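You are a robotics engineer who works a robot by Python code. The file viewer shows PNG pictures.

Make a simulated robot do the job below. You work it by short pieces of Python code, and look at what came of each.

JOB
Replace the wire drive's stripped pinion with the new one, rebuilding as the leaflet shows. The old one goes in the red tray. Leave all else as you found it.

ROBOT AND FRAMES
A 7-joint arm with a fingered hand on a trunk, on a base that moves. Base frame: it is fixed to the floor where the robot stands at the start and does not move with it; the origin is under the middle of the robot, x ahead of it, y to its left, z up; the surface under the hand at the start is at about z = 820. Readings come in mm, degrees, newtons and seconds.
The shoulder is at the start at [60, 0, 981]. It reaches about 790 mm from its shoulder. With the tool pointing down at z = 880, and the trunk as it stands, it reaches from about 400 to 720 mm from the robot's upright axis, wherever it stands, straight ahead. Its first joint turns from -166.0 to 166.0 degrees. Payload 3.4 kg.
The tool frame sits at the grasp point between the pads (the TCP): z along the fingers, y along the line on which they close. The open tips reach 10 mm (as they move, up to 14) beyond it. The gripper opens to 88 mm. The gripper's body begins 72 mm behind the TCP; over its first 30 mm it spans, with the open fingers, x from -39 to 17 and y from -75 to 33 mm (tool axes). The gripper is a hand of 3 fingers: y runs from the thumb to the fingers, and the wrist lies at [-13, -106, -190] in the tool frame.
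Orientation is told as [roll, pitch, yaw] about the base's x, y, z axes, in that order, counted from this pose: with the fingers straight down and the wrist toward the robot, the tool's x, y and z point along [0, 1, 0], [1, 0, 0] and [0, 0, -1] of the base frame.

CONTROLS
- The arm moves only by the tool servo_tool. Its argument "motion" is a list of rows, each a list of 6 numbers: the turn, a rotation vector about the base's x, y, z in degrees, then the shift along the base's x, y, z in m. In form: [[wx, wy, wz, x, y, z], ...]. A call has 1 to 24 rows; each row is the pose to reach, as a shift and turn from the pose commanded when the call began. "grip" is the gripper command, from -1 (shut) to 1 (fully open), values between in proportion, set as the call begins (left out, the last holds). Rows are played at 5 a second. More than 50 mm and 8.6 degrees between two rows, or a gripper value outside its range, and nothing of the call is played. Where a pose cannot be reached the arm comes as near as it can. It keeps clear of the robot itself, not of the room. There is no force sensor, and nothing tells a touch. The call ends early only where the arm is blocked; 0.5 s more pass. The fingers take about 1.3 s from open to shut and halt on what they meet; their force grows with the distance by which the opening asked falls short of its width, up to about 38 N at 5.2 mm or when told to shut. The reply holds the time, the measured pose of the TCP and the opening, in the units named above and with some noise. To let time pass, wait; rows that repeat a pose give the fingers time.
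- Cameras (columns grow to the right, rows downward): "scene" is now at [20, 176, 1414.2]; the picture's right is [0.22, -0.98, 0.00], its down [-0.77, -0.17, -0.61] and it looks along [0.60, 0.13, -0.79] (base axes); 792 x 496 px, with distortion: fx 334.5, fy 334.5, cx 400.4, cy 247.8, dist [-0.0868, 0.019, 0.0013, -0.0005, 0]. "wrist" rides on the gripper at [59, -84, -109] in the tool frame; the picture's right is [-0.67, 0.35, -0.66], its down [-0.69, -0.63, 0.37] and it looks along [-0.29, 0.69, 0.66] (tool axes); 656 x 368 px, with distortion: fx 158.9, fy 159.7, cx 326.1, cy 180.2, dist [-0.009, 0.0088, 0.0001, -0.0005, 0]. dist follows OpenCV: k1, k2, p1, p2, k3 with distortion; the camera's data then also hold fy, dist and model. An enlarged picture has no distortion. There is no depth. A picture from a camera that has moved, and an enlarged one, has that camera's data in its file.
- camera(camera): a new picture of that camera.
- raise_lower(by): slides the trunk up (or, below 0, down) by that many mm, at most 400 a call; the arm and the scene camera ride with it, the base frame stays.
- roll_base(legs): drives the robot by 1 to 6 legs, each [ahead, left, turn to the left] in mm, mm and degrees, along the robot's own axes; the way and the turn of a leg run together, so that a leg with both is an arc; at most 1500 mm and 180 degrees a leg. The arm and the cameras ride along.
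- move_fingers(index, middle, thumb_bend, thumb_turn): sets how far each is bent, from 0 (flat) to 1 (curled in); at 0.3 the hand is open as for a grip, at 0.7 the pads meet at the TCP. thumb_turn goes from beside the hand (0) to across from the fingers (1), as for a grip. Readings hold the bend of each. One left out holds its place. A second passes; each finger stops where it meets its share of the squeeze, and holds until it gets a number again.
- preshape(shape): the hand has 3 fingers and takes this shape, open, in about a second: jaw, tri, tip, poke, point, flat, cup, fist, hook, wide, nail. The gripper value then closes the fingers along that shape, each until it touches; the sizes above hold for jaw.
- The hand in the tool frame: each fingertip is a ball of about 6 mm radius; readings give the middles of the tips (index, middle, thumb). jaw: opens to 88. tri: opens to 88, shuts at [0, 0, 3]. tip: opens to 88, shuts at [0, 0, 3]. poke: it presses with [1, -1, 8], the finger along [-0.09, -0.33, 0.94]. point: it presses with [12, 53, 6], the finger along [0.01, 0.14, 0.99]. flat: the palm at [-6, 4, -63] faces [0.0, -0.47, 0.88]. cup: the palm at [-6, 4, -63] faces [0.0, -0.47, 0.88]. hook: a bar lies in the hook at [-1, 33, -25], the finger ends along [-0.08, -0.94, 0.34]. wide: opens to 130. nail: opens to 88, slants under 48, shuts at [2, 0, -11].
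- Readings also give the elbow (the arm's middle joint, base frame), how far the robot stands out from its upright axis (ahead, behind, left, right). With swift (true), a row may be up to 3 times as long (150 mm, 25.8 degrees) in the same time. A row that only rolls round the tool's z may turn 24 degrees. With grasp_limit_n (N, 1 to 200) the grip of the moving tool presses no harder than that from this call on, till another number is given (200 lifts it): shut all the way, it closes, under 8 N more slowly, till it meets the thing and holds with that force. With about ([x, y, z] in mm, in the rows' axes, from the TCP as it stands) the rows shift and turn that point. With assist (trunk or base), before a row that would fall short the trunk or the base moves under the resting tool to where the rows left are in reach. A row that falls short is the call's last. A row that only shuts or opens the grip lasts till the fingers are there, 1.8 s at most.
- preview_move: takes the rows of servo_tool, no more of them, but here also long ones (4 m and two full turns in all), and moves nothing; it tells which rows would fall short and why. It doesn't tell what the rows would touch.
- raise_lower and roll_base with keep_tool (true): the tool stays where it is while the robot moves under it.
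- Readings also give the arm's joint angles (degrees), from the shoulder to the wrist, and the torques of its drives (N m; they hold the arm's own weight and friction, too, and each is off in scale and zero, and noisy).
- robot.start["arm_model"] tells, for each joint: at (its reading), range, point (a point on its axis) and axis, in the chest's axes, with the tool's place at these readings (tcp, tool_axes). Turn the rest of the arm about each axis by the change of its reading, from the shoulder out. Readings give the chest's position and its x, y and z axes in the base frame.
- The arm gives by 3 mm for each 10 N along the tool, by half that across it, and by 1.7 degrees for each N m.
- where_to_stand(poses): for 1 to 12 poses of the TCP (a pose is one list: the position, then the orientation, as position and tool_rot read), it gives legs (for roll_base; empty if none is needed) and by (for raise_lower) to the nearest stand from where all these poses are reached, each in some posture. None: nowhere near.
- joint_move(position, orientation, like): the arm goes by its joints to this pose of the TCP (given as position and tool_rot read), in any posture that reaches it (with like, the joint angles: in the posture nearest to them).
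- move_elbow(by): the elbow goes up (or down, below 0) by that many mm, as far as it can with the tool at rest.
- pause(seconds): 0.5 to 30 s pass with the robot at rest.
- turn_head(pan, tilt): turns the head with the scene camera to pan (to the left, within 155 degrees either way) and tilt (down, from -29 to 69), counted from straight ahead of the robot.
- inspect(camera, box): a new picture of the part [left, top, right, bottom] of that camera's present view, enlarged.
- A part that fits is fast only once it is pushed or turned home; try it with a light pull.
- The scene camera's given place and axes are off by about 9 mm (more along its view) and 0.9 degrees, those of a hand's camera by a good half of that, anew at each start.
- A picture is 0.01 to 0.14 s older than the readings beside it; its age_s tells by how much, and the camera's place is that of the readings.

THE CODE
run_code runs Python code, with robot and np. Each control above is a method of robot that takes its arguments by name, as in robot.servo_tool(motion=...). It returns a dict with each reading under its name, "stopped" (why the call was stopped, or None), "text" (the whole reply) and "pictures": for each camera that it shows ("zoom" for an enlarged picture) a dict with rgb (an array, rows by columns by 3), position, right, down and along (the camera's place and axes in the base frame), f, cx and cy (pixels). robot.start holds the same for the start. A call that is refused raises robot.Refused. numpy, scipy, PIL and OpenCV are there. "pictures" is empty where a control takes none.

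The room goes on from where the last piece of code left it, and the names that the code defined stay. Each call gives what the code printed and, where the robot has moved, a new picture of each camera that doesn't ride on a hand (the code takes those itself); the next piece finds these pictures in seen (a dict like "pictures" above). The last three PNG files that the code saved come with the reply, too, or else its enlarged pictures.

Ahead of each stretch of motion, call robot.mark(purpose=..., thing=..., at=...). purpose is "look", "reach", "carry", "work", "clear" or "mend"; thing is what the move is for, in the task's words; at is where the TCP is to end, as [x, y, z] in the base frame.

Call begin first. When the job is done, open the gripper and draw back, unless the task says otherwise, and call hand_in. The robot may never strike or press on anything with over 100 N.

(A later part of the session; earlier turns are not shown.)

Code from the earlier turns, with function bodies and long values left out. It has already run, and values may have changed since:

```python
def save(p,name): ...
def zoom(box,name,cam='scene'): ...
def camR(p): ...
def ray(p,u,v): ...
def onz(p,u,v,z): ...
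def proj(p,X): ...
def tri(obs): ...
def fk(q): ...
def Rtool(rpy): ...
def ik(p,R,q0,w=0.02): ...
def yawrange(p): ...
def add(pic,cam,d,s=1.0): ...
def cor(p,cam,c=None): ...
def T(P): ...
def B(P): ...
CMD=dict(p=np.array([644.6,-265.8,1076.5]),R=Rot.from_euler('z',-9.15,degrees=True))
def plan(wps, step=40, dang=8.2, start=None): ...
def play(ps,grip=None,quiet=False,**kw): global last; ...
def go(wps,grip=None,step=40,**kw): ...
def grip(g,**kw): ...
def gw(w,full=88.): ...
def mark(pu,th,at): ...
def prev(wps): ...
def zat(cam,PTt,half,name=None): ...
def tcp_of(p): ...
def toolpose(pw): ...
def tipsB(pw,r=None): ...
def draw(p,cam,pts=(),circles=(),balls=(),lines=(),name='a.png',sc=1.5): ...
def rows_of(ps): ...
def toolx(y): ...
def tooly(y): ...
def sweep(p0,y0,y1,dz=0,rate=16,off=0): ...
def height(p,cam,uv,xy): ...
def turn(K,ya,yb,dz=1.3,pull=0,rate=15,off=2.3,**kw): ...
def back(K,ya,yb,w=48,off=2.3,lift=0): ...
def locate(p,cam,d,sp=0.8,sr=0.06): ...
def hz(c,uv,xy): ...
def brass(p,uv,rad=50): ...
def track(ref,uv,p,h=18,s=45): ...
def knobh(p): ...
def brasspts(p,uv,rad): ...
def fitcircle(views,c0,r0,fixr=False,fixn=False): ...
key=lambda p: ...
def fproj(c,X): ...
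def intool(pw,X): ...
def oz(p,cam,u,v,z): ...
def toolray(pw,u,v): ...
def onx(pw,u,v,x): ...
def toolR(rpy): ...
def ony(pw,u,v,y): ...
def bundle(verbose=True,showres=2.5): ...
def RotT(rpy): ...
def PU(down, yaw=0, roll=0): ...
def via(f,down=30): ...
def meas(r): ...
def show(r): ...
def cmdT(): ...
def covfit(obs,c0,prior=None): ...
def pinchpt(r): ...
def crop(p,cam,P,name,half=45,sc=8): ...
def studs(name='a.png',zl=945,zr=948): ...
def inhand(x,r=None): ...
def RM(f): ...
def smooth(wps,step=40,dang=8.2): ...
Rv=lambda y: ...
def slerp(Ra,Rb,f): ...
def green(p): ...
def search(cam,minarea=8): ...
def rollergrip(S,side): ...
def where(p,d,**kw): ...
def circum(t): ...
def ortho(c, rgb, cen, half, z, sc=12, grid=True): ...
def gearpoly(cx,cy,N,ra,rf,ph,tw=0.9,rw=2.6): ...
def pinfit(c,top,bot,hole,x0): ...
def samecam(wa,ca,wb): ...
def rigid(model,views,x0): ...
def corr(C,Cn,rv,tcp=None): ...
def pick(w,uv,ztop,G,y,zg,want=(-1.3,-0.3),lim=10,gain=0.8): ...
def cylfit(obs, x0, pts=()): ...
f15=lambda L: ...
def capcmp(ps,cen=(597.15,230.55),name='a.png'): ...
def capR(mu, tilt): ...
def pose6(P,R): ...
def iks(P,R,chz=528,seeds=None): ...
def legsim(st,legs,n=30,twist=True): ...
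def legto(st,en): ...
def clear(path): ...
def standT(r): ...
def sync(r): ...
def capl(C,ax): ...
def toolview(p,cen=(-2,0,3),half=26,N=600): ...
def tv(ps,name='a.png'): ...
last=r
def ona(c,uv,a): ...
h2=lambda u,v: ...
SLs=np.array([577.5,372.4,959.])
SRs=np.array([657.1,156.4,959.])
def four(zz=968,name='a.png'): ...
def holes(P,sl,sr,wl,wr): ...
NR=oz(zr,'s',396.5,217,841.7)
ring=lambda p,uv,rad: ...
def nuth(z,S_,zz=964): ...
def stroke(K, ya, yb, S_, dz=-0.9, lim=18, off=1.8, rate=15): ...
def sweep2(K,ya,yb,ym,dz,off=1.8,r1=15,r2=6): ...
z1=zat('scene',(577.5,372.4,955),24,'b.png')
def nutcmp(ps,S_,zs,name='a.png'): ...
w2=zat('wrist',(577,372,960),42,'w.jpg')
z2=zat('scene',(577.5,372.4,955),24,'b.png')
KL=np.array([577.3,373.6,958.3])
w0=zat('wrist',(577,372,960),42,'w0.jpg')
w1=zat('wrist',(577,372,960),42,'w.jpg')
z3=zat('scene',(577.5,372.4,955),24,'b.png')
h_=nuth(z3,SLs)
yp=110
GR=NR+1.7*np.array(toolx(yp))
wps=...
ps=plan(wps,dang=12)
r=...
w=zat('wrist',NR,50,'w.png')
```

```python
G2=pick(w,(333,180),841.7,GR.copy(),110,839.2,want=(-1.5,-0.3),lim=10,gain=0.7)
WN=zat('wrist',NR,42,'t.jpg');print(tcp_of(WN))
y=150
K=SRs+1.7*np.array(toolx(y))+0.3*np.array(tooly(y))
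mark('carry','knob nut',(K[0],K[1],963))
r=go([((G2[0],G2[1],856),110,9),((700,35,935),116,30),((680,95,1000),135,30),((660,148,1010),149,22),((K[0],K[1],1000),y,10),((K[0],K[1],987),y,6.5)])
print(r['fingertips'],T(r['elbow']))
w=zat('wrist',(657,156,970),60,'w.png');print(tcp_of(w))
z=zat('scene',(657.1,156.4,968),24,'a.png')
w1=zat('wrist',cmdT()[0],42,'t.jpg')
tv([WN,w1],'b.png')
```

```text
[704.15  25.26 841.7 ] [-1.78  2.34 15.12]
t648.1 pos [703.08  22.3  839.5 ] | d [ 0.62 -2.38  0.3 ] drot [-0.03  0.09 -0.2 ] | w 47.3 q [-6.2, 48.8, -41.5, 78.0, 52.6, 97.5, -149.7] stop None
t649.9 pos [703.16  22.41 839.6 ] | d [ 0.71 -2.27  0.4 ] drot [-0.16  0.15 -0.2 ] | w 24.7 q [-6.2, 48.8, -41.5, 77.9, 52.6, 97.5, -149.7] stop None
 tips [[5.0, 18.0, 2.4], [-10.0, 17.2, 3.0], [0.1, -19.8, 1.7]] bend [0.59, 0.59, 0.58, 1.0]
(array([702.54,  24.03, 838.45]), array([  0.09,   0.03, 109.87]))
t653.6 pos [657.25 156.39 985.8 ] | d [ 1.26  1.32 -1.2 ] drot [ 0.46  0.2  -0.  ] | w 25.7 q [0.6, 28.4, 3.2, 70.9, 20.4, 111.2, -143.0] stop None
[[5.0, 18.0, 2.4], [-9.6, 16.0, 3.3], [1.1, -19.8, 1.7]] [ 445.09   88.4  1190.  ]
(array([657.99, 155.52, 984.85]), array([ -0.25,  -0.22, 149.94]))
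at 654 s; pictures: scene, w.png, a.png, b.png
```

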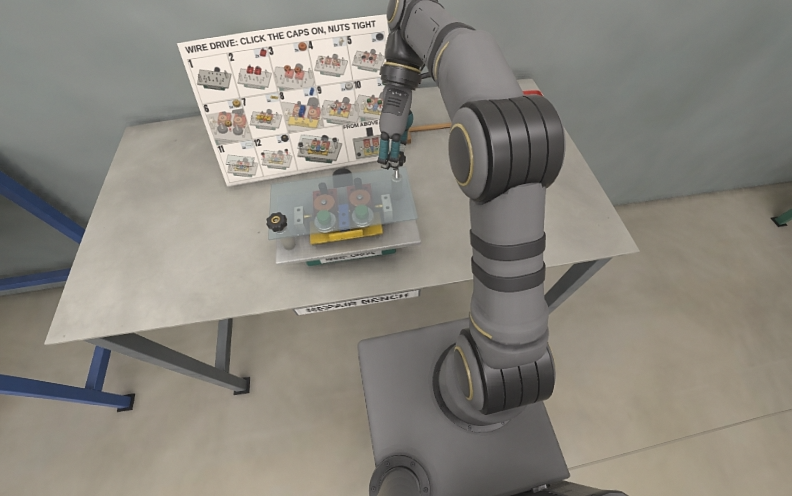

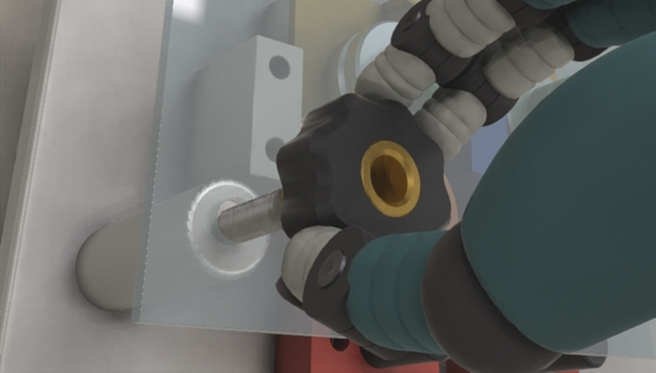

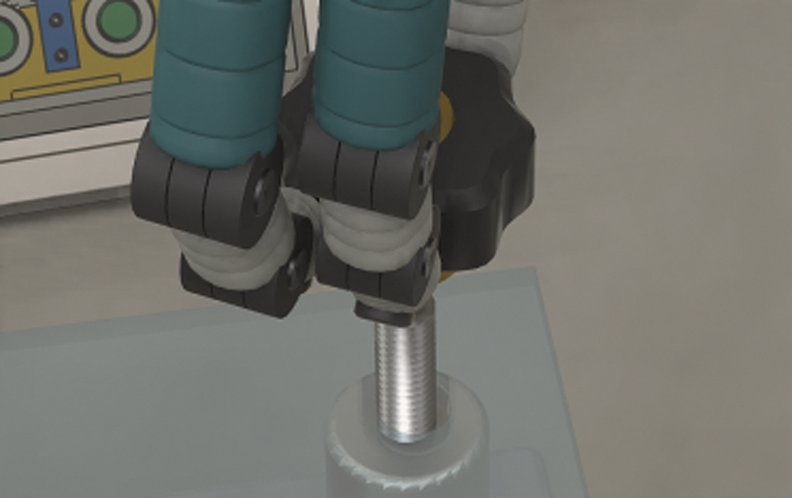

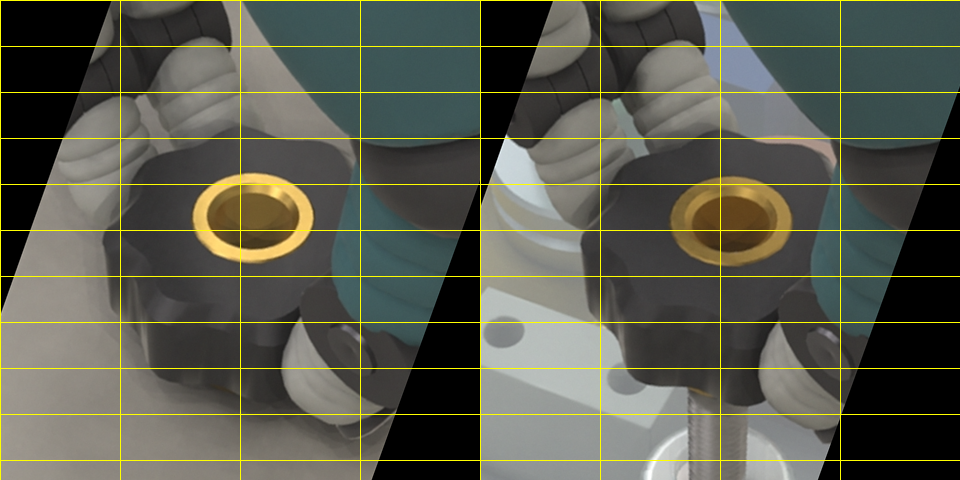

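```python
cs=cor(z,'s');cw=cor(w,'w')
hw=np.linalg.norm(np.diff(proj(cs,B(np.array([[657,156.4,988],[655.6,149.55,988]]))),axis=0));print(hw)
N_=tri([(cs,454-hw,117),(cw,390.5,178.5)]);P_=tri([(cs,407,421),(cw,226,227)]);d=T(N_[0])-T(P_[0]);print(T(N_[0]),N_[1],T(P_[0]),P_[1],d)
assert np.linalg.norm(d[:2])<4
p1=cmdT()[0]-np.r_[d[:2],d[2]+936.3-22.3-962.3];print(p1)
r=go([(p1,150,3.5)])
w=zat('wrist',(657,156,965),60,'w.png');print(tcp_of(w))
z=zat('scene',(657.1,156.4,962),24,'a.png')
```

```text
56.94494802793466
[659.46 155.93 988.32] [np.float64(0.1437404557546373), np.float64(0.14374045575492142)] [658.33 155.26 935.03] [np.float64(0.5429533448561754), np.float64(0.5429533448562722)] [ 1.13  0.67 53.29]
[654.86 154.41 982.01]
t654.3 pos [656.91 154.72 981.7 ] | d [ 2.06  0.31 -0.31] drot [ 0.46  0.2  -0.  ] | w 25.7 q [0.7, 28.3, 3.2, 71.9, 20.3, 110.4, -143.4] stop None
(array([656.78, 156.14, 981.08]), array([ -0.27,  -0.22, 150.01]))
at 654 s; pictures: scene, w.png, a.png
```

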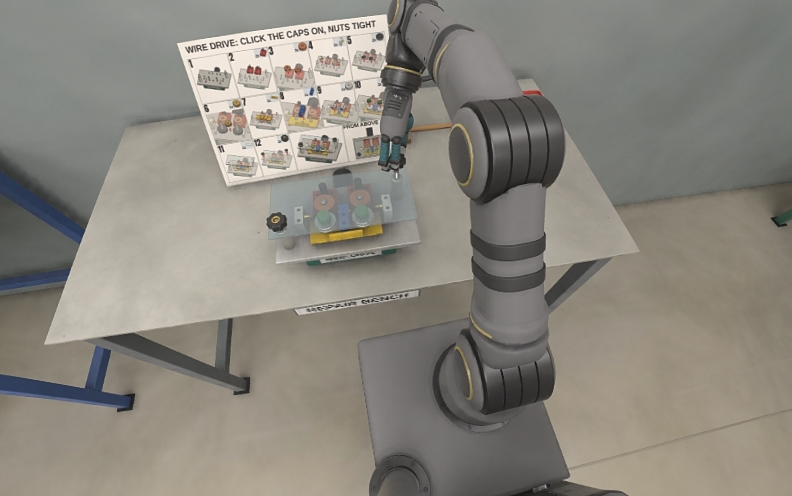

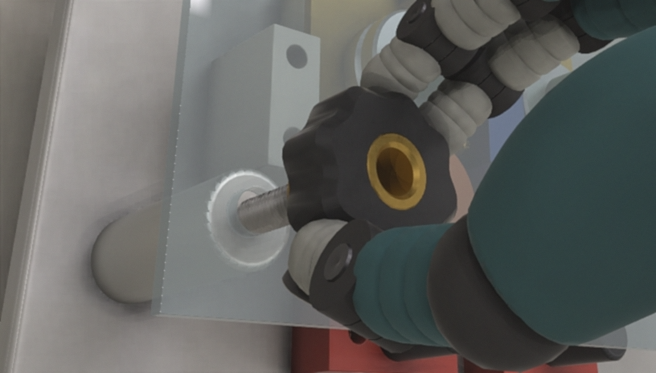

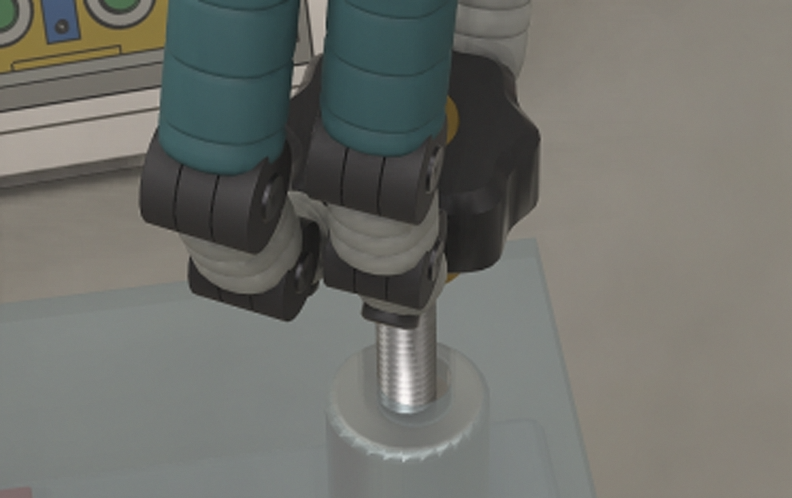

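```python
cs=cor(z,'s');cw=cor(w,'w')
N_=tri([(cs,459-hw,121),(cw,397,172)]);P_=tri([(cs,408,392),(cw,246,220)]);d=T(N_[0])-T(P_[0]);print(T(N_[0]),T(P_[0]),d)
assert np.linalg.norm(d[:2])<2.5
p2=p1-np.r_[0.85*d[:2],0]
r=go([((p2[0],p2[1],979.5),150,3),((p2[0],p2[1],970),150,2.4)])
print(r['fingertips'])
w=zat('wrist',(657,156,960),60,'w.png');print(tcp_of(w))
z=zat('scene',(657.1,156.4,958),24,'a.png')
```

```text
[658.27 156.11 984.57] [657.9  155.84 936.16] [ 0.36  0.26 48.41]
t655.6 pos [655.06 154.92 969.5 ] | d [ 0.51  0.74 -0.5 ] drot [-0.12  0.19 -0.1 ] | w 25.7 q [0.7, 28.2, 3.1, 74.2, 19.6, 108.4, -144.1] stop None
[[5.0, 18.0, 2.4], [-9.6, 16.0, 3.3], [-0.4, -19.5, 1.4]]
(array([655.34, 155.53, 969.03]), array([  0.14,  -0.05, 149.93]))
at 656 s; pictures: scene, w.png, a.png
```

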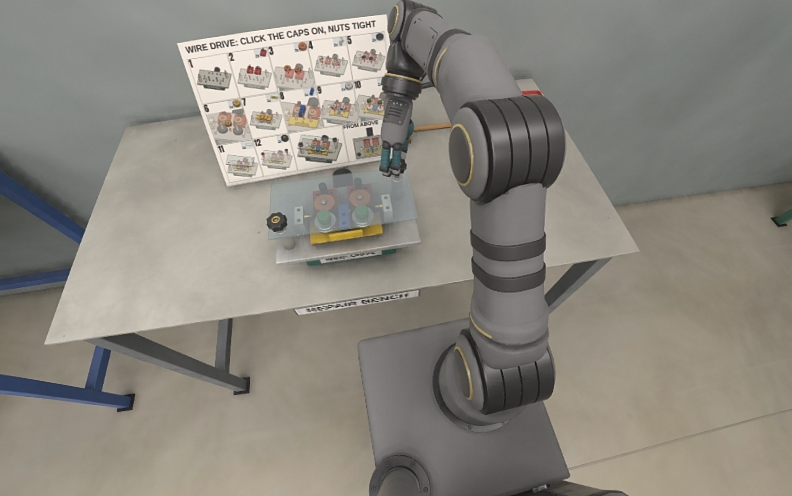

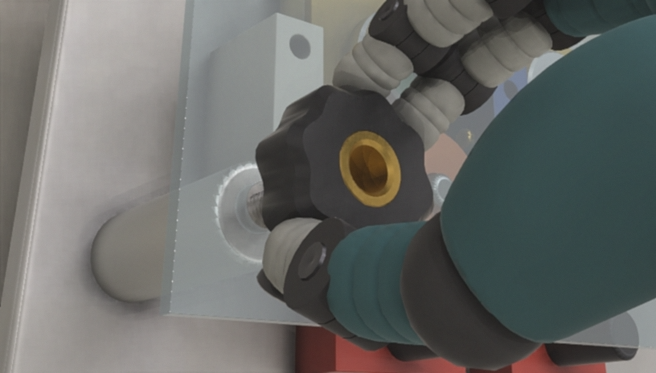

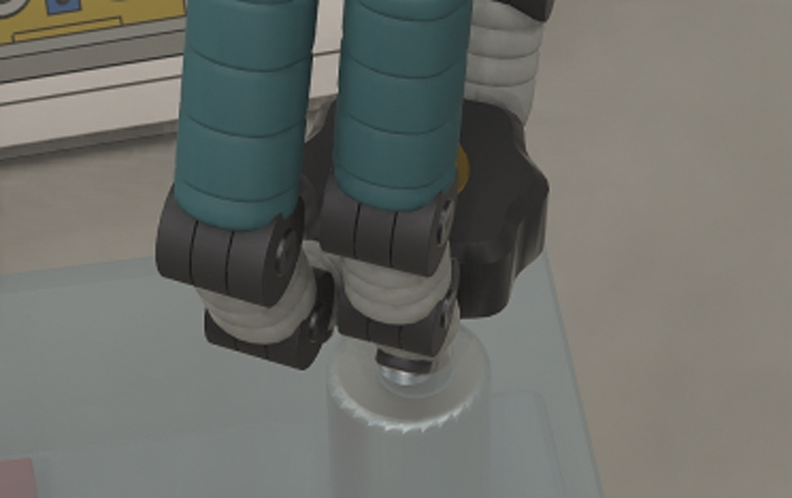

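```python
KR=np.array([656.0,157.0,961.7])
mark('work','knob nut',KR)
q=KR+1.8*np.array(toolx(150))
r=go([((p2[0]+0.3,p2[1]+0.7,965),150,2.6),(q,150,2)],grip=-1,grasp_limit_n=18)
w0=zat('wrist',(657,156,960),42,'w0.jpg')
r=play(sweep(KR,150,-110,dz=-0.9,rate=15,off=1.8));print(r['fingertips'],r['joint torques'])
w1=zat('wrist',(657,156,960),42,'w.jpg');z1=zat('scene',(657.1,156.4,955),24,'b.png');print(tcp_of(w1))
tv([w0,w1],'w.png')
try: print(nuth(z1,SRs))
except Exception as e: print(e)
```

```text
t656.5 pos [655.06 154.92 961.7 ] | d [-0.04 -0.52  0.  ] drot [-0.12  0.19 -0.1 ] | w 24.7 q [0.6, 28.6, 3.2, 75.0, 19.4, 107.3, -144.3] stop None
t660.9 pos [658.57 154.48 960.2 ] | d [ 0.88 -1.9  -0.6 ] drot [-0.35 -0.08 -0.3 ] | w 21.6 q [108.3, -41.0, 106.8, 86.6, 4.3, 94.4, 110.5] stop None
[[6.7, 16.9, 3.6], [-10.1, 17.0, 3.1], [1.9, -17.6, 2.0]] [-0.76, 7.31, -2.26, -3.38, 0.39, 1.0, 0.01]
(array([658.84, 156.  , 960.11]), array([   0.28,   -0.22, -110.36]))
(array([657.03, 155.92, 965.1 ]), array([ 81., 107.]))
at 661 s; pictures: scene, b.png, w.png
```

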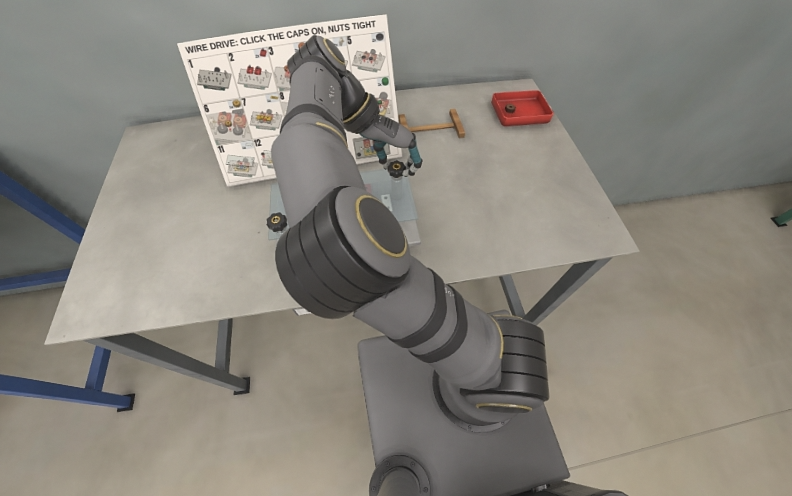

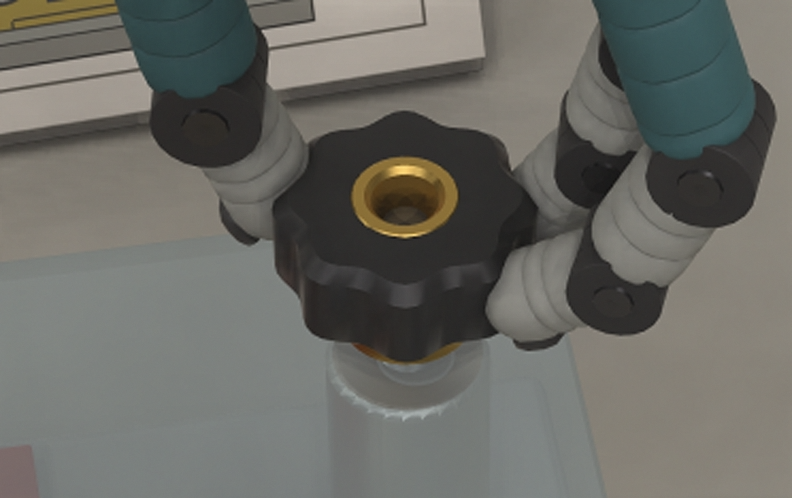

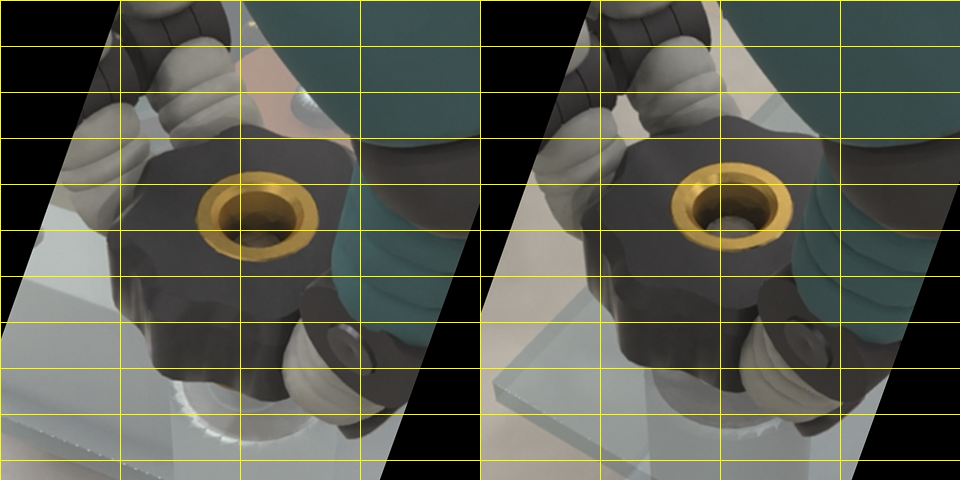

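```python
print(T(last['elbow']))
t_=robot.preview_move(motion=rows_of(sweep(KR,-110,150,rate=22,off=1.8)))['text'];print(t_)
assert t_.startswith('every')
KR[2]=960.8
z1=stroke(KR,150,-110,SRs,lim=20);print(T(last['elbow']))
```

```text
[ 374.63  243.83 1168.8 ]
every row is in reach
fingertips at the last pose, as now bent (base frame): [[656.0, 54.0, 958.0], [665.0, 67.0, 958.0], [685.0, 36.0, 959.0]]
t672.0 pos [659.86 155.91 959.  ] | d [ 2.17 -0.48 -0.9 ] drot [-0.13 -0.06 -0.1 ] | w 22.3 q [15.4, 28.2, 50.0, 87.1, -41.0, 107.0, 148.9] stop None
[[7.1, 16.5, 2.9], [-8.9, 18.4, 3.2], [2.6, -18.1, 2.5]] [-1.13, -7.95, 3.15, -3.92, 0.62, 0.84, 0.01]
(array([657.02, 155.87, 964.32]), array([ 81., 107.]))
[ 436.35   75.43 1196.7 ]
at 672 s; pictures: scene, b.png, w.png
```

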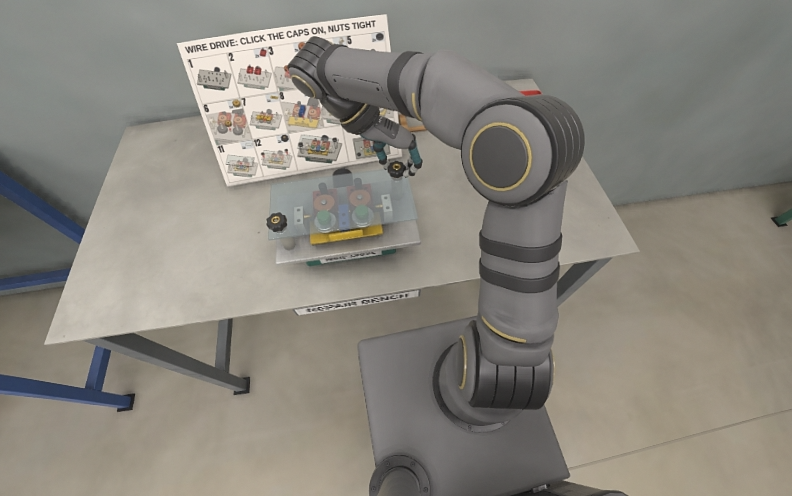

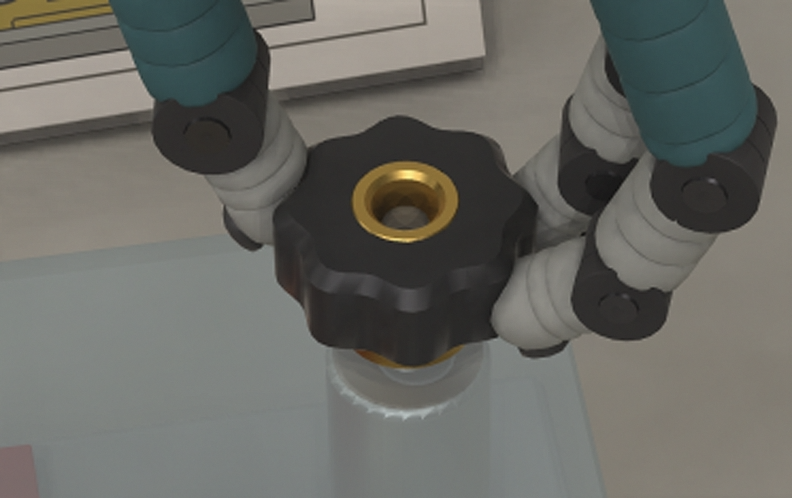

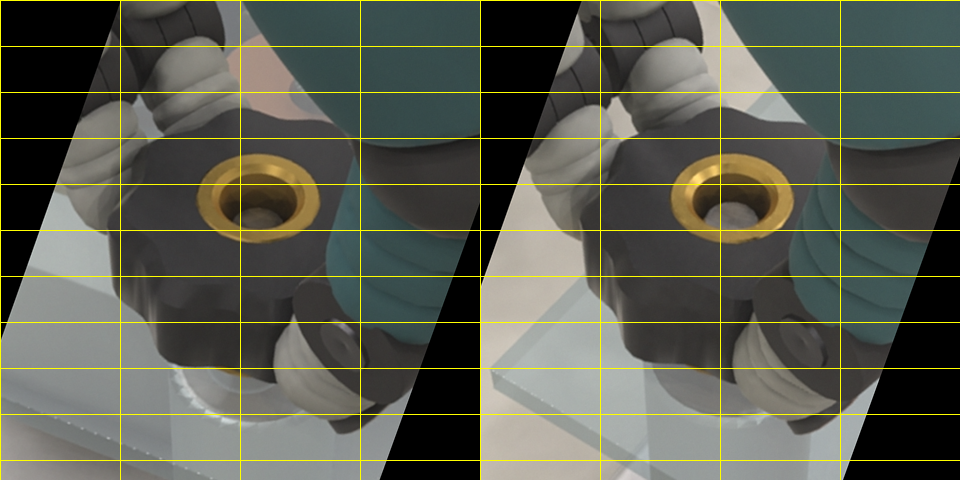

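```python
KR[2]=960.2
z1=stroke(KR,150,-110,SRs,lim=20)
KR[2]=959.4
z1=stroke(KR,150,-110,SRs,lim=24)
```

```text
t682.6 pos [657.89 156.19 958.4 ] | d [ 0.2  -0.19 -0.9 ] drot [-0.16 -0.15  0.2 ] | w 20.0 q [13.1, 26.7, 46.4, 87.5, -39.6, 105.9, 147.6] stop None
[[6.7, 17.0, 4.2], [-8.8, 15.1, 3.3], [0.5, -18.6, 2.0]] [-0.44, -8.52, 2.01, -5.87, -0.53, -0.13, 0.19]
(array([657.03, 155.96, 963.38]), array([ 81., 107.]))
t694.0 pos [661.77 152.26 957.5 ] | d [ 4.08 -4.12 -1.  ] drot [-0.29 -0.21 -0.3 ] | w 11.1 q [13.2, 27.4, 46.5, 86.7, -40.1, 106.3, 147.8] stop None
[[8.0, 9.3, 3.9], [-13.1, 14.7, 3.8], [4.7, -17.1, 2.4]] [-4.14, -6.41, 5.39, -2.35, 2.64, 0.68, -0.3]
(array([657.03, 155.95, 962.41]), array([ 81., 107.]))
at 694 s; pictures: scene, b.png, w.png
```

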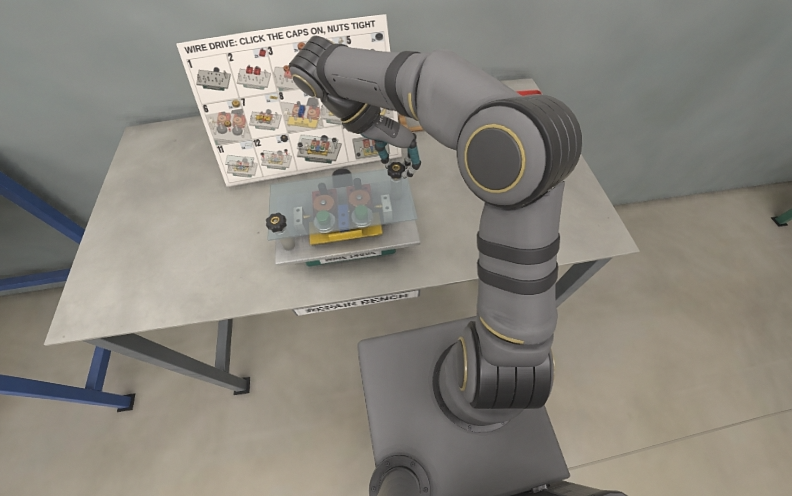

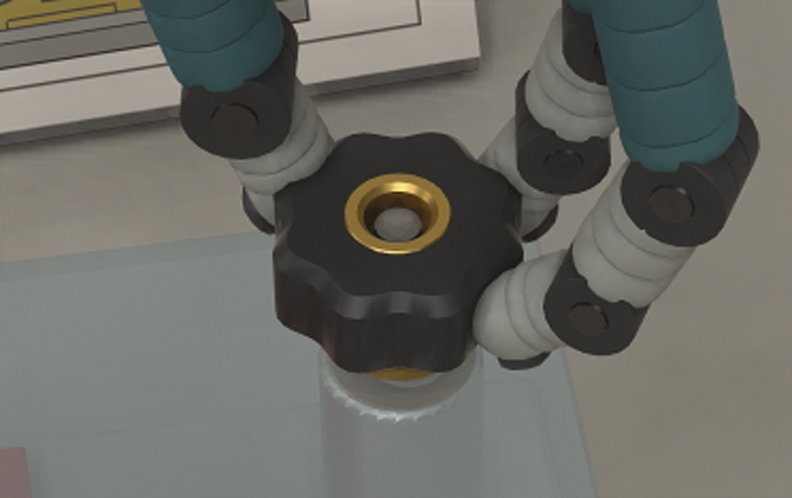

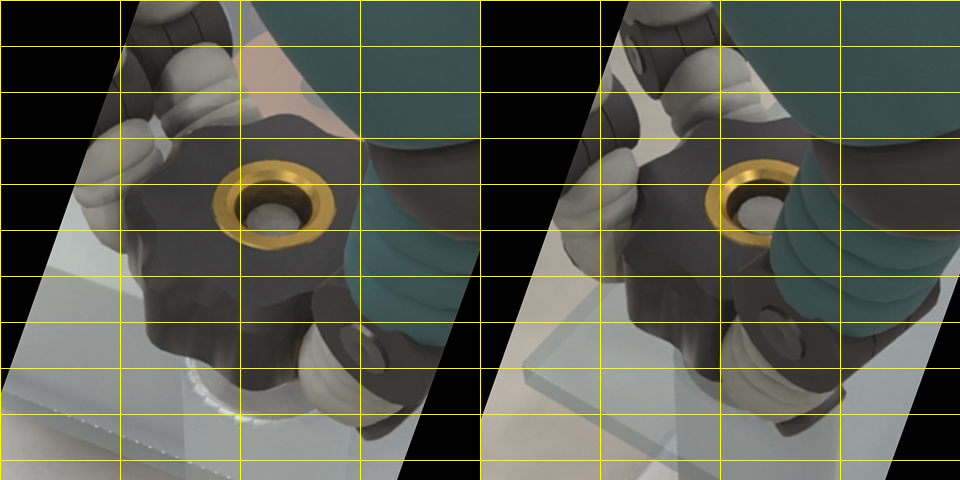

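```python
KR=np.array([656.3,157.8,958.4])
play([(CMD['p'],CMD['R'])]*2+sweep(KR,-110,60,rate=22,off=0.8),grip=gw(46),quiet=True)
r=play([(CMD['p'],CMD['R'])],grip=-1,grasp_limit_n=200);print(r['fingertips'],r['joint torques'])
w0=zat('wrist',(657,156,960),42,'w0.jpg')
r=play(sweep2(KR,60,-60,0,-0.3,off=0.8,r1=12,r2=6));print(r['fingertips'],r['joint torques'])
w1=zat('wrist',(657,156,960),42,'w.jpg');z2=zat('scene',(657.1,156.4,955),24,'b.png')
tv([w0,w1],'w.png')
```

```text
t699.7 pos [655.08 157.26 959.  ] | d [-0.52 -0.94  0.6 ] drot [ 0.21 -0.24 -0.  ] | w 19.6 q [-7.7, -2.0, -13.9, 115.6, 40.7, 55.6, -84.7] stop None
[[6.0, 16.1, 2.5], [-8.9, 17.2, 2.8], [0.5, -18.9, 1.3]] [-0.49, -5.75, 0.61, -5.13, 0.4, 0.25, 0.16]
t703.7 pos [666.04 152.14 956.4 ] | d [ 9.05 -6.06 -1.7 ] drot [-0.01 -0.58 -0.1 ] | w 11.7 q [26.0, 4.3, 52.7, 110.7, -43.4, 71.4, 105.1] stop None
[[3.7, 6.0, 1.5], [-8.0, 11.4, 1.3], [12.4, 15.7, -14.0]] [-5.4, -4.84, 6.38, -1.54, 3.61, 2.0, -0.41]
at 704 s; pictures: scene, b.png, w.png
```

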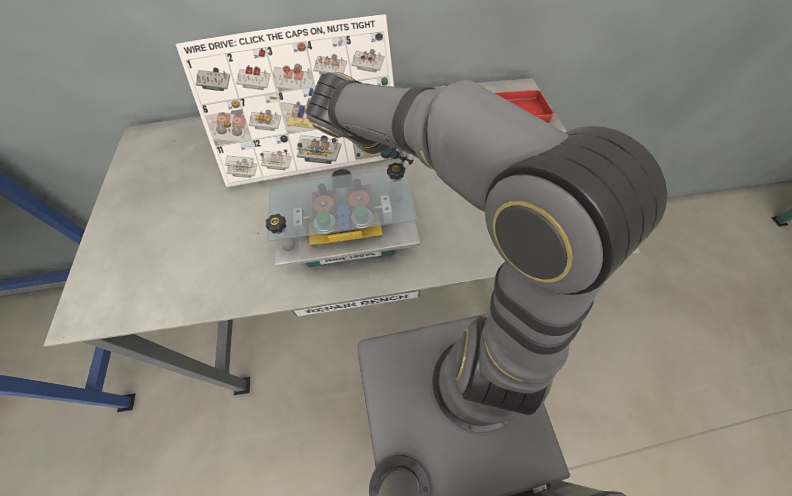

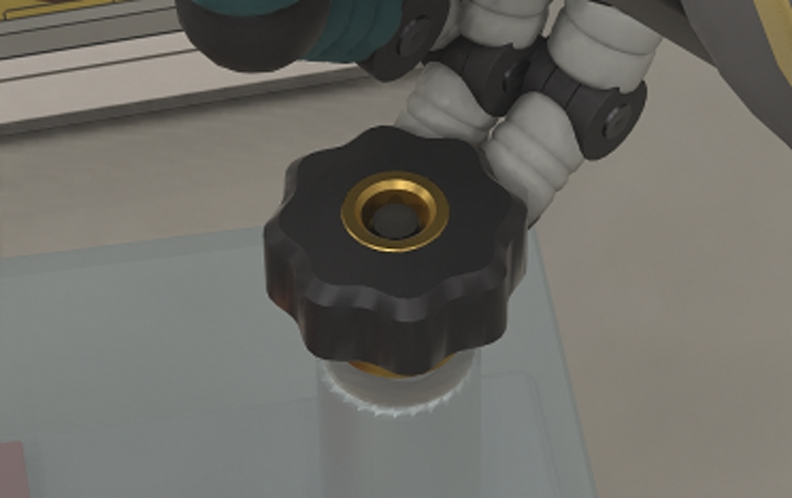

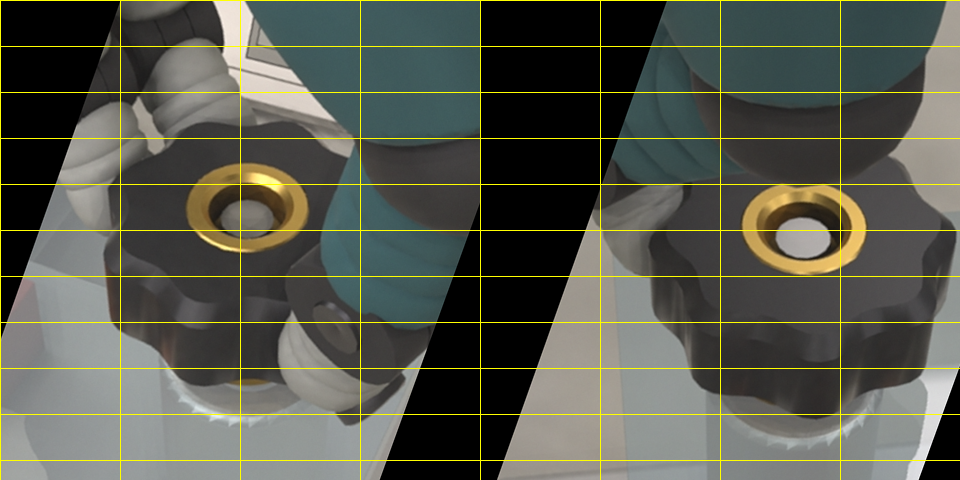

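```python
print(cmdT(), KR, KL)
print(last['text'] if 'text' in last else last)
z=zat('scene',(657.1,156.4,965),50,'a.png')
w=robot.camera(camera='wrist')
from PIL import Image
Image.fromarray(w['pictures']['wrist']['rgb']).resize((1312,736)).save('b.png')
```

```text
(array([656.99, 158.2 , 958.1 ]), Rotation.from_matrix(array([[ 0.5 ,  0.87,  0.  ],
                            [-0.87,  0.5 , -0.  ],
                            [-0.  ,  0.  ,  1.  ]]))) [656.3 157.8 958.4] [577.3 373.6 958.3]
clock: 703.7
position: [681.8, 43.7, 956.4]
tool_rot: [0.5, -0.3, -69.3]
width: 11.7
shape: jaw
bend: [0.71, 0.68, 0.78, 0.95]
fingertips: [[3.7, 6.0, 1.5], [-8.0, 11.4, 1.3], [12.4, 15.7, -14.0]]
joint angles: [26.0, 4.3, 52.7, 110.7, -43.4, 71.4, 105.1]
joint torques: [-5.4, -4.84, 6.38, -1.54, 3.61, 2.0, -0.41]
elbow: [349.8, 37.2, 1235.0]
joints allow a turn about the tool's z of: [90.0, -250.0]
trunk travel left (down, up): [-453.0, 137.0]
robot x, y, heading: [239.9, 40.5, -7.2]
stands out: [469.0, 265.0, 265.0, 274.0]
chest position: [243.1, 40.6, 979.5]
chest axes: [[0.9923, -0.1236, -0.0027], [0.1236, 0.9923, 0.0007], [0.0026, -0.0011, 1.0]]
head pan, tilt: [-12.1, 60.0]
at 707 s; pictures: a.png, b.png
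```

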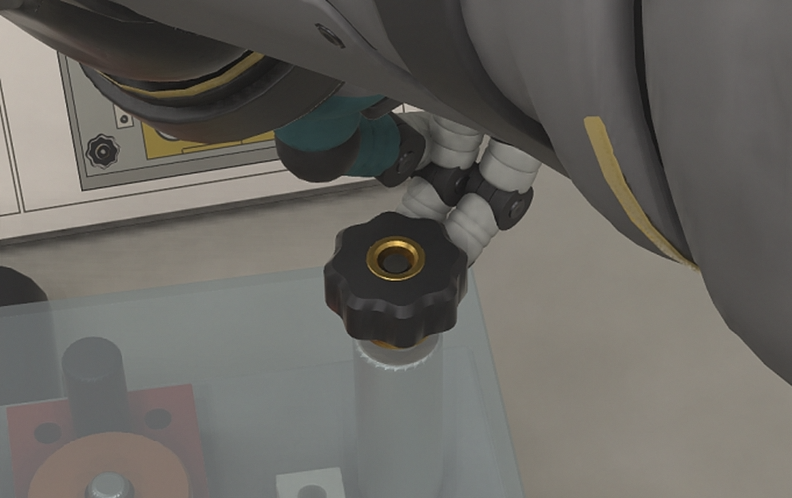

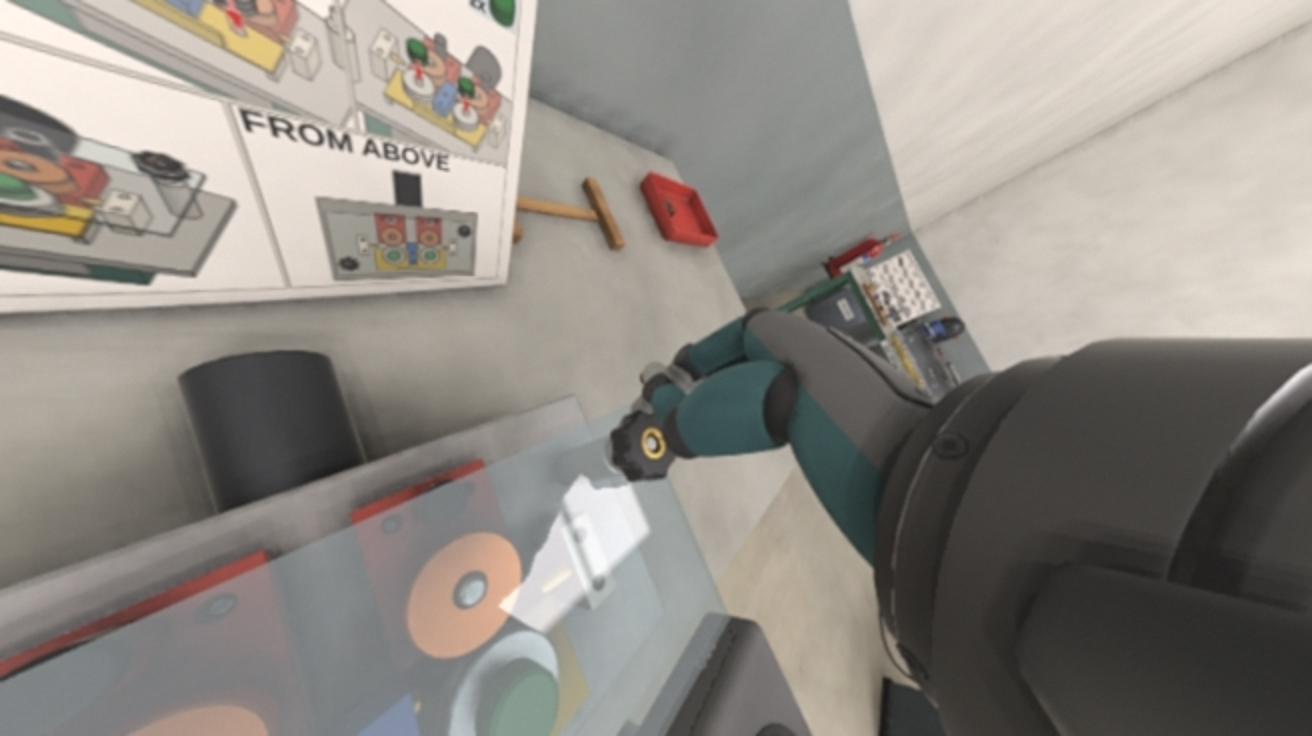

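```python
z3=zat('scene',(657.1,156.4,955),24,'b.png')
for z_ in (z1,z2,z3):
    try: print(nuth(z_,SRs))
    except Exception as e: print(e)
print(meas(last))
nutcmp([z1,z3],np.array([657.02,155.95]),[962.41,962.1])
```

```text
(array([657.03, 155.95, 962.41]), array([ 81., 107.]))
(array([657.03, 155.93, 961.95]), array([ 80., 106.]))
(array([657.03, 155.95, 961.97]), array([ 79., 106.]))
(array([666.04, 152.14, 956.4 ]), Rotation.from_matrix(array([[ 0.5 ,  0.87, -0.01],
                            [-0.87,  0.5 ,  0.  ],
                            [ 0.01,  0.01,  1.  ]])))
at 709 s; pictures: b.png, a.png
```

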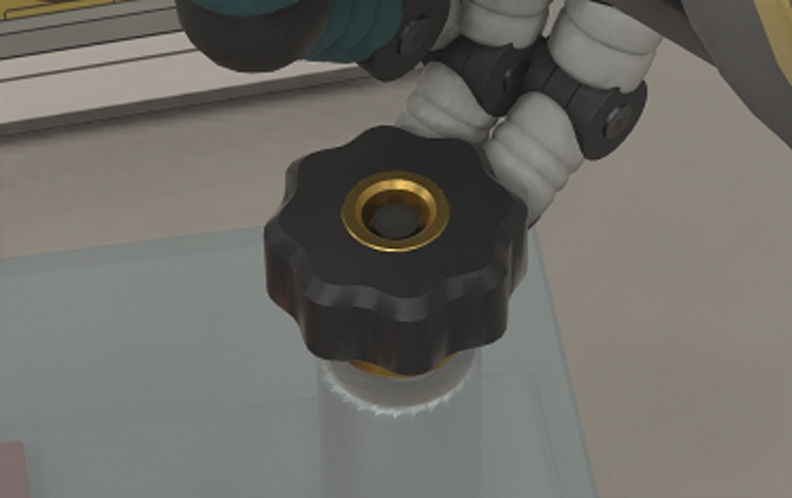

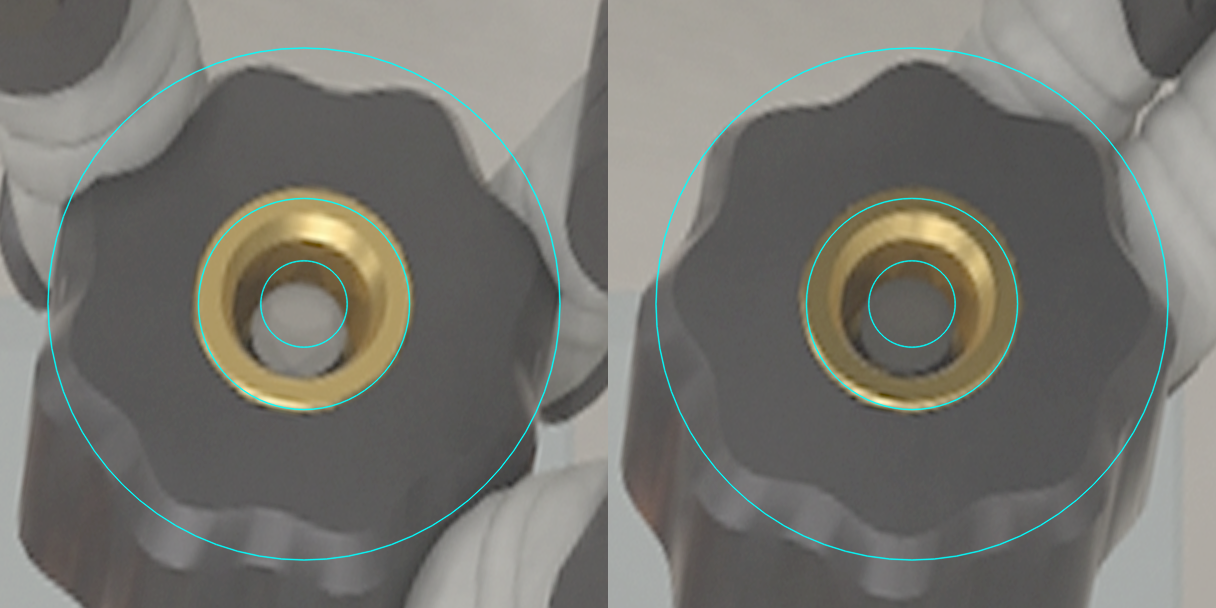

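```python
mark('mend','right knob nut',(656.3,157.8,958.2))
r=robot.move_fingers(index=0.5,middle=0.5);last=r
print(r['fingertips'],r['bend'],meas(r)[0])
z=zat('scene',(657.1,156.4,965),50,'a.png')
```

```text
[[4.6, 27.7, 2.8], [-8.7, 28.0, 2.5], [5.6, 20.9, -16.0]] [0.5, 0.5, 1.0, 0.79] [658.23 157.87 956.  ]
at 711 s; pictures: scene, a.png
```

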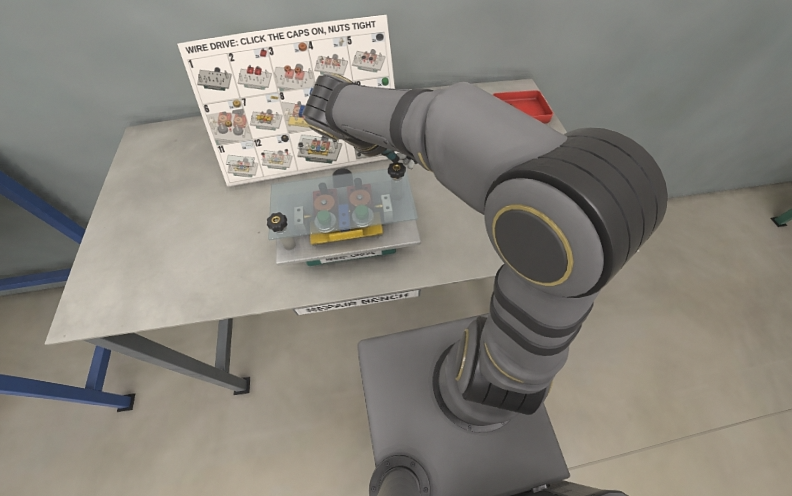

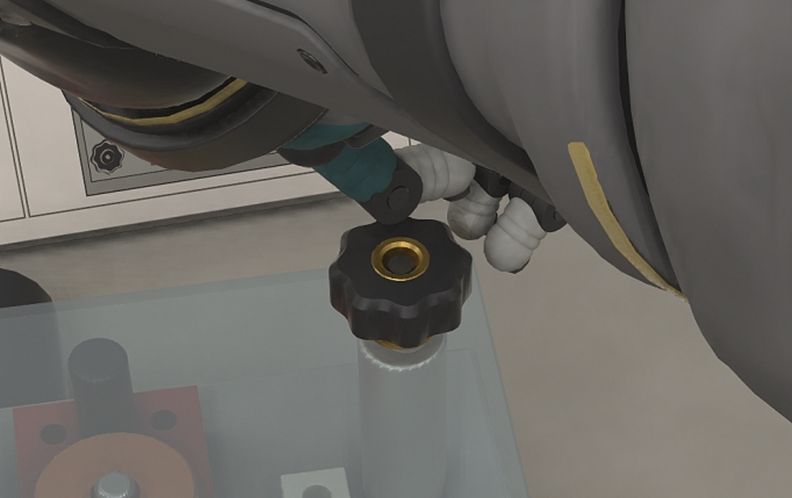

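```python
KR=np.array([656.3,157.8,958.2])
p_up=KR+0.8*toolx(-64)+[0,0,20]
r=go([(p_up,-64,10)]);print(r['fingertips'])
r=play([(B(KR+0.8*toolx(-67.5)+[0,0,21]),RotT(-67.5))],grip=gw(46));print(r['fingertips'],r['bend'])
z=zat('scene',(657.1,156.4,965),50,'a.png')
```

```text
t711.9 pos [657.21 159.12 978.7 ] | d [0.19 0.97 0.5 ] drot [ 0.04 -0.09  0.1 ] | w 5.1 q [25.1, 3.9, 52.9, 106.8, -41.2, 77.6, 105.6] stop None
[[4.6, 27.7, 2.8], [-8.7, 28.0, 2.5], [5.6, 20.9, -16.0]]
t712.6 pos [656.6  157.91 978.9 ] | d [-0.44 -0.2  -0.3 ] drot [-0.05 -0.13  0.2 ] | w 46.3 q [24.1, 5.9, 52.8, 105.2, -42.0, 80.7, 109.0] stop None
[[5.4, 29.4, 2.7], [-8.8, 29.1, 2.3], [1.0, -27.6, 3.3]] [0.49, 0.49, 0.49, 0.95]
at 713 s; pictures: scene, a.png
```

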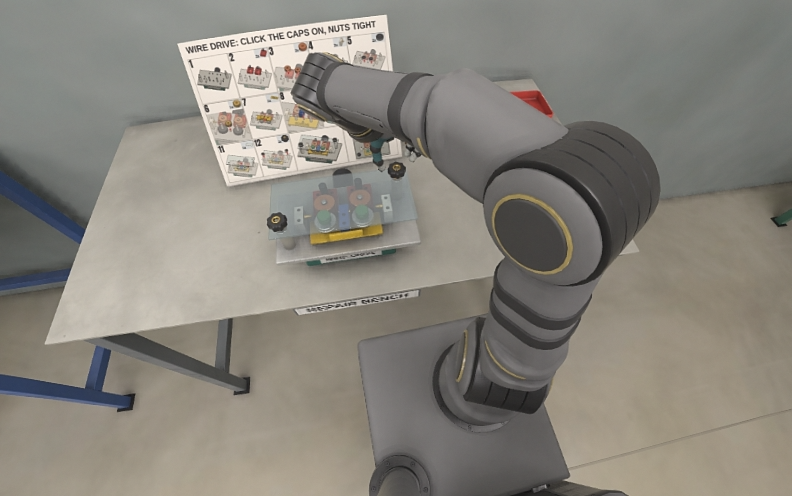

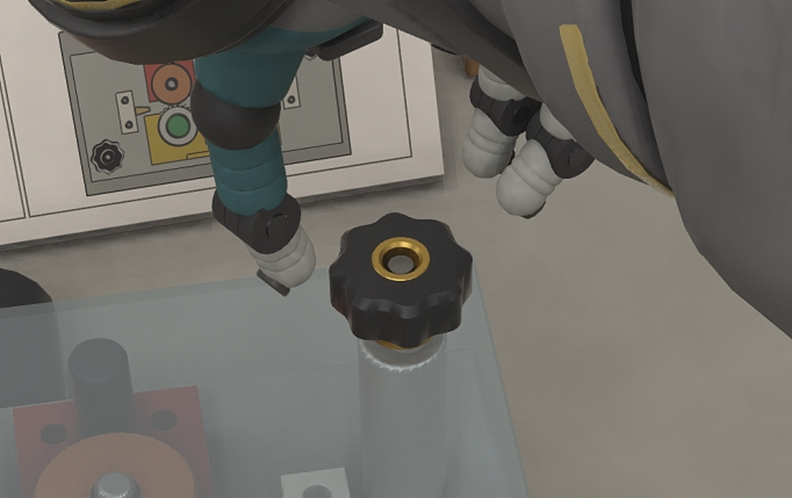

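```python
zA=zat('scene',(657.1,156.4,955),24,'b.png');print(nuth(zA,SRs))
mark('reach','right knob nut',KR)
go([(KR+0.8*toolx(-67.5),-67.5,11)])
r=grip(-1,grasp_limit_n=200)
zB=zat('scene',(657.1,156.4,955),24,'b.png');print(nuth(zB,SRs))
nutcmp([zA,zB],np.array([657.02,155.95]),[962.0,962.0])
```

```text
(array([657.03, 155.94, 962.25]), array([ 80., 107.]))
t713.6 pos [658.41 157.39 959.2 ] | d [ 1.37 -0.71  1.  ] drot [-0.05 -0.13  0.2 ] | w 46.1 q [23.1, 8.0, 52.3, 107.6, -43.9, 78.6, 112.2] stop None
t715.4 pos [657.77 159.42 959.1 ] | d [0.73 1.31 0.9 ] drot [-0.05 -0.13  0.3 ] | w 19.8 q [23.1, 8.0, 52.4, 107.6, -44.0, 78.5, 112.2] stop None
 tips [[7.2, 17.3, 3.1], [-11.2, 19.3, 2.7], [0.3, -16.6, 2.7]] bend [0.6, 0.59, 0.6, 1.0]
(array([657.03, 155.95, 962.19]), array([ 80., 107.]))
at 715 s; pictures: scene, b.png, a.png
```

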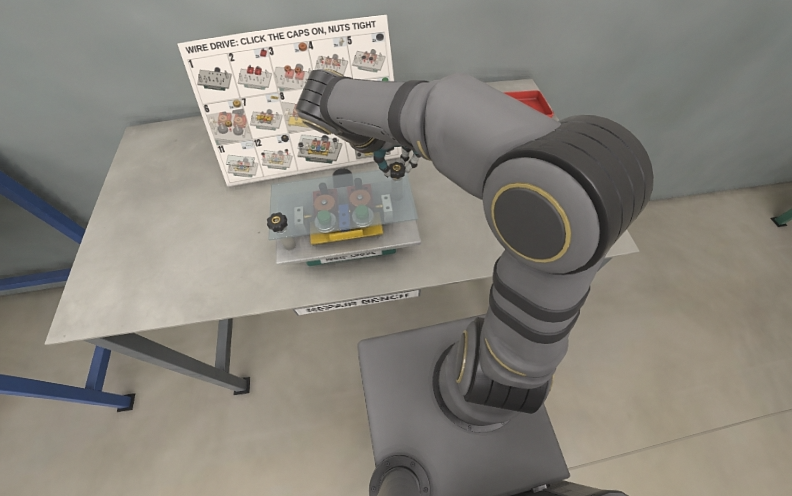

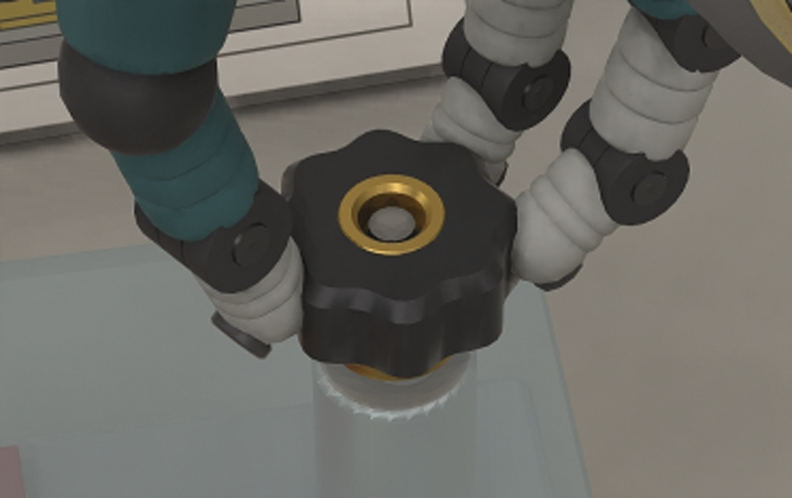

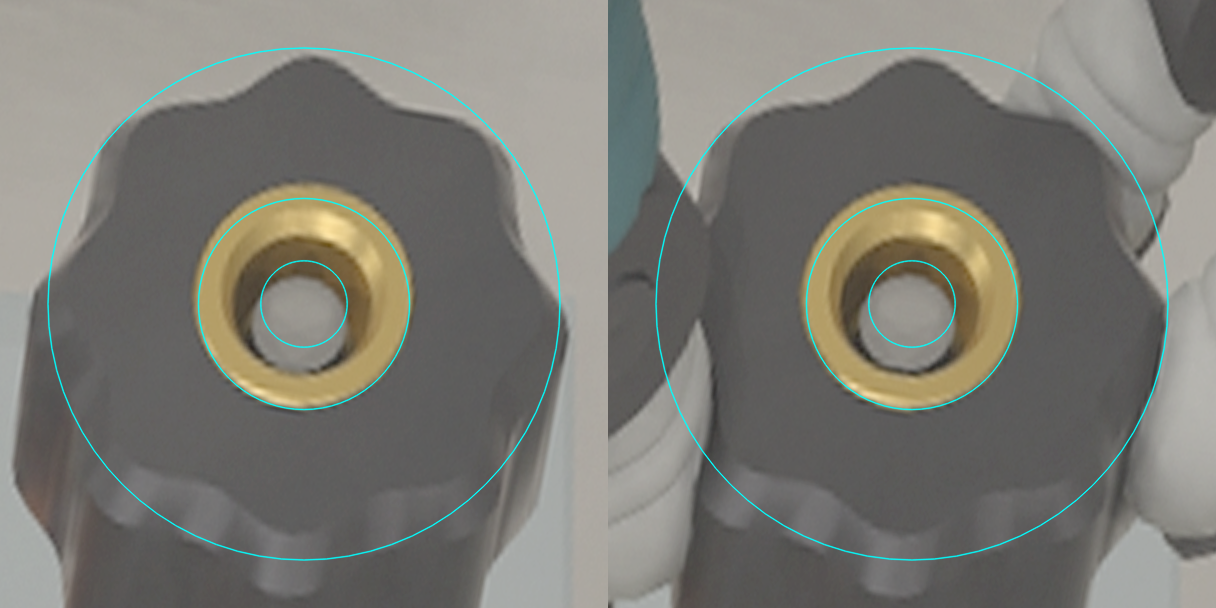

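```python
mark('work','right knob nut',KR)
r=play(sweep2(KR,-67.5,-100,0,0,off=0.8,r1=10,r2=4.5));print(r['fingertips'],r['joint torques'])
zC=zat('scene',(657.1,156.4,955),24,'b.png');print(nuth(zC,SRs))
nutcmp([zB,zC],np.array([657.02,155.95]),[962.2,962.2])
```

```text
t717.5 pos [663.63 157.02 957.4 ] | d [ 6.54 -0.64 -0.8 ] drot [-0.49 -0.53  1.3 ] | w 17.8 q [14.3, 23.7, 48.0, 91.7, -43.3, 100.7, 139.4] stop None
[[7.0, 13.1, 1.8], [-8.7, 20.4, 3.5], [-8.9, -15.9, 1.6]] [-0.3, -6.46, 1.43, -1.44, 2.08, 3.07, 0.2]
(array([657.03, 155.94, 962.09]), array([ 81., 107.]))
at 717 s; pictures: scene, b.png, a.png
```

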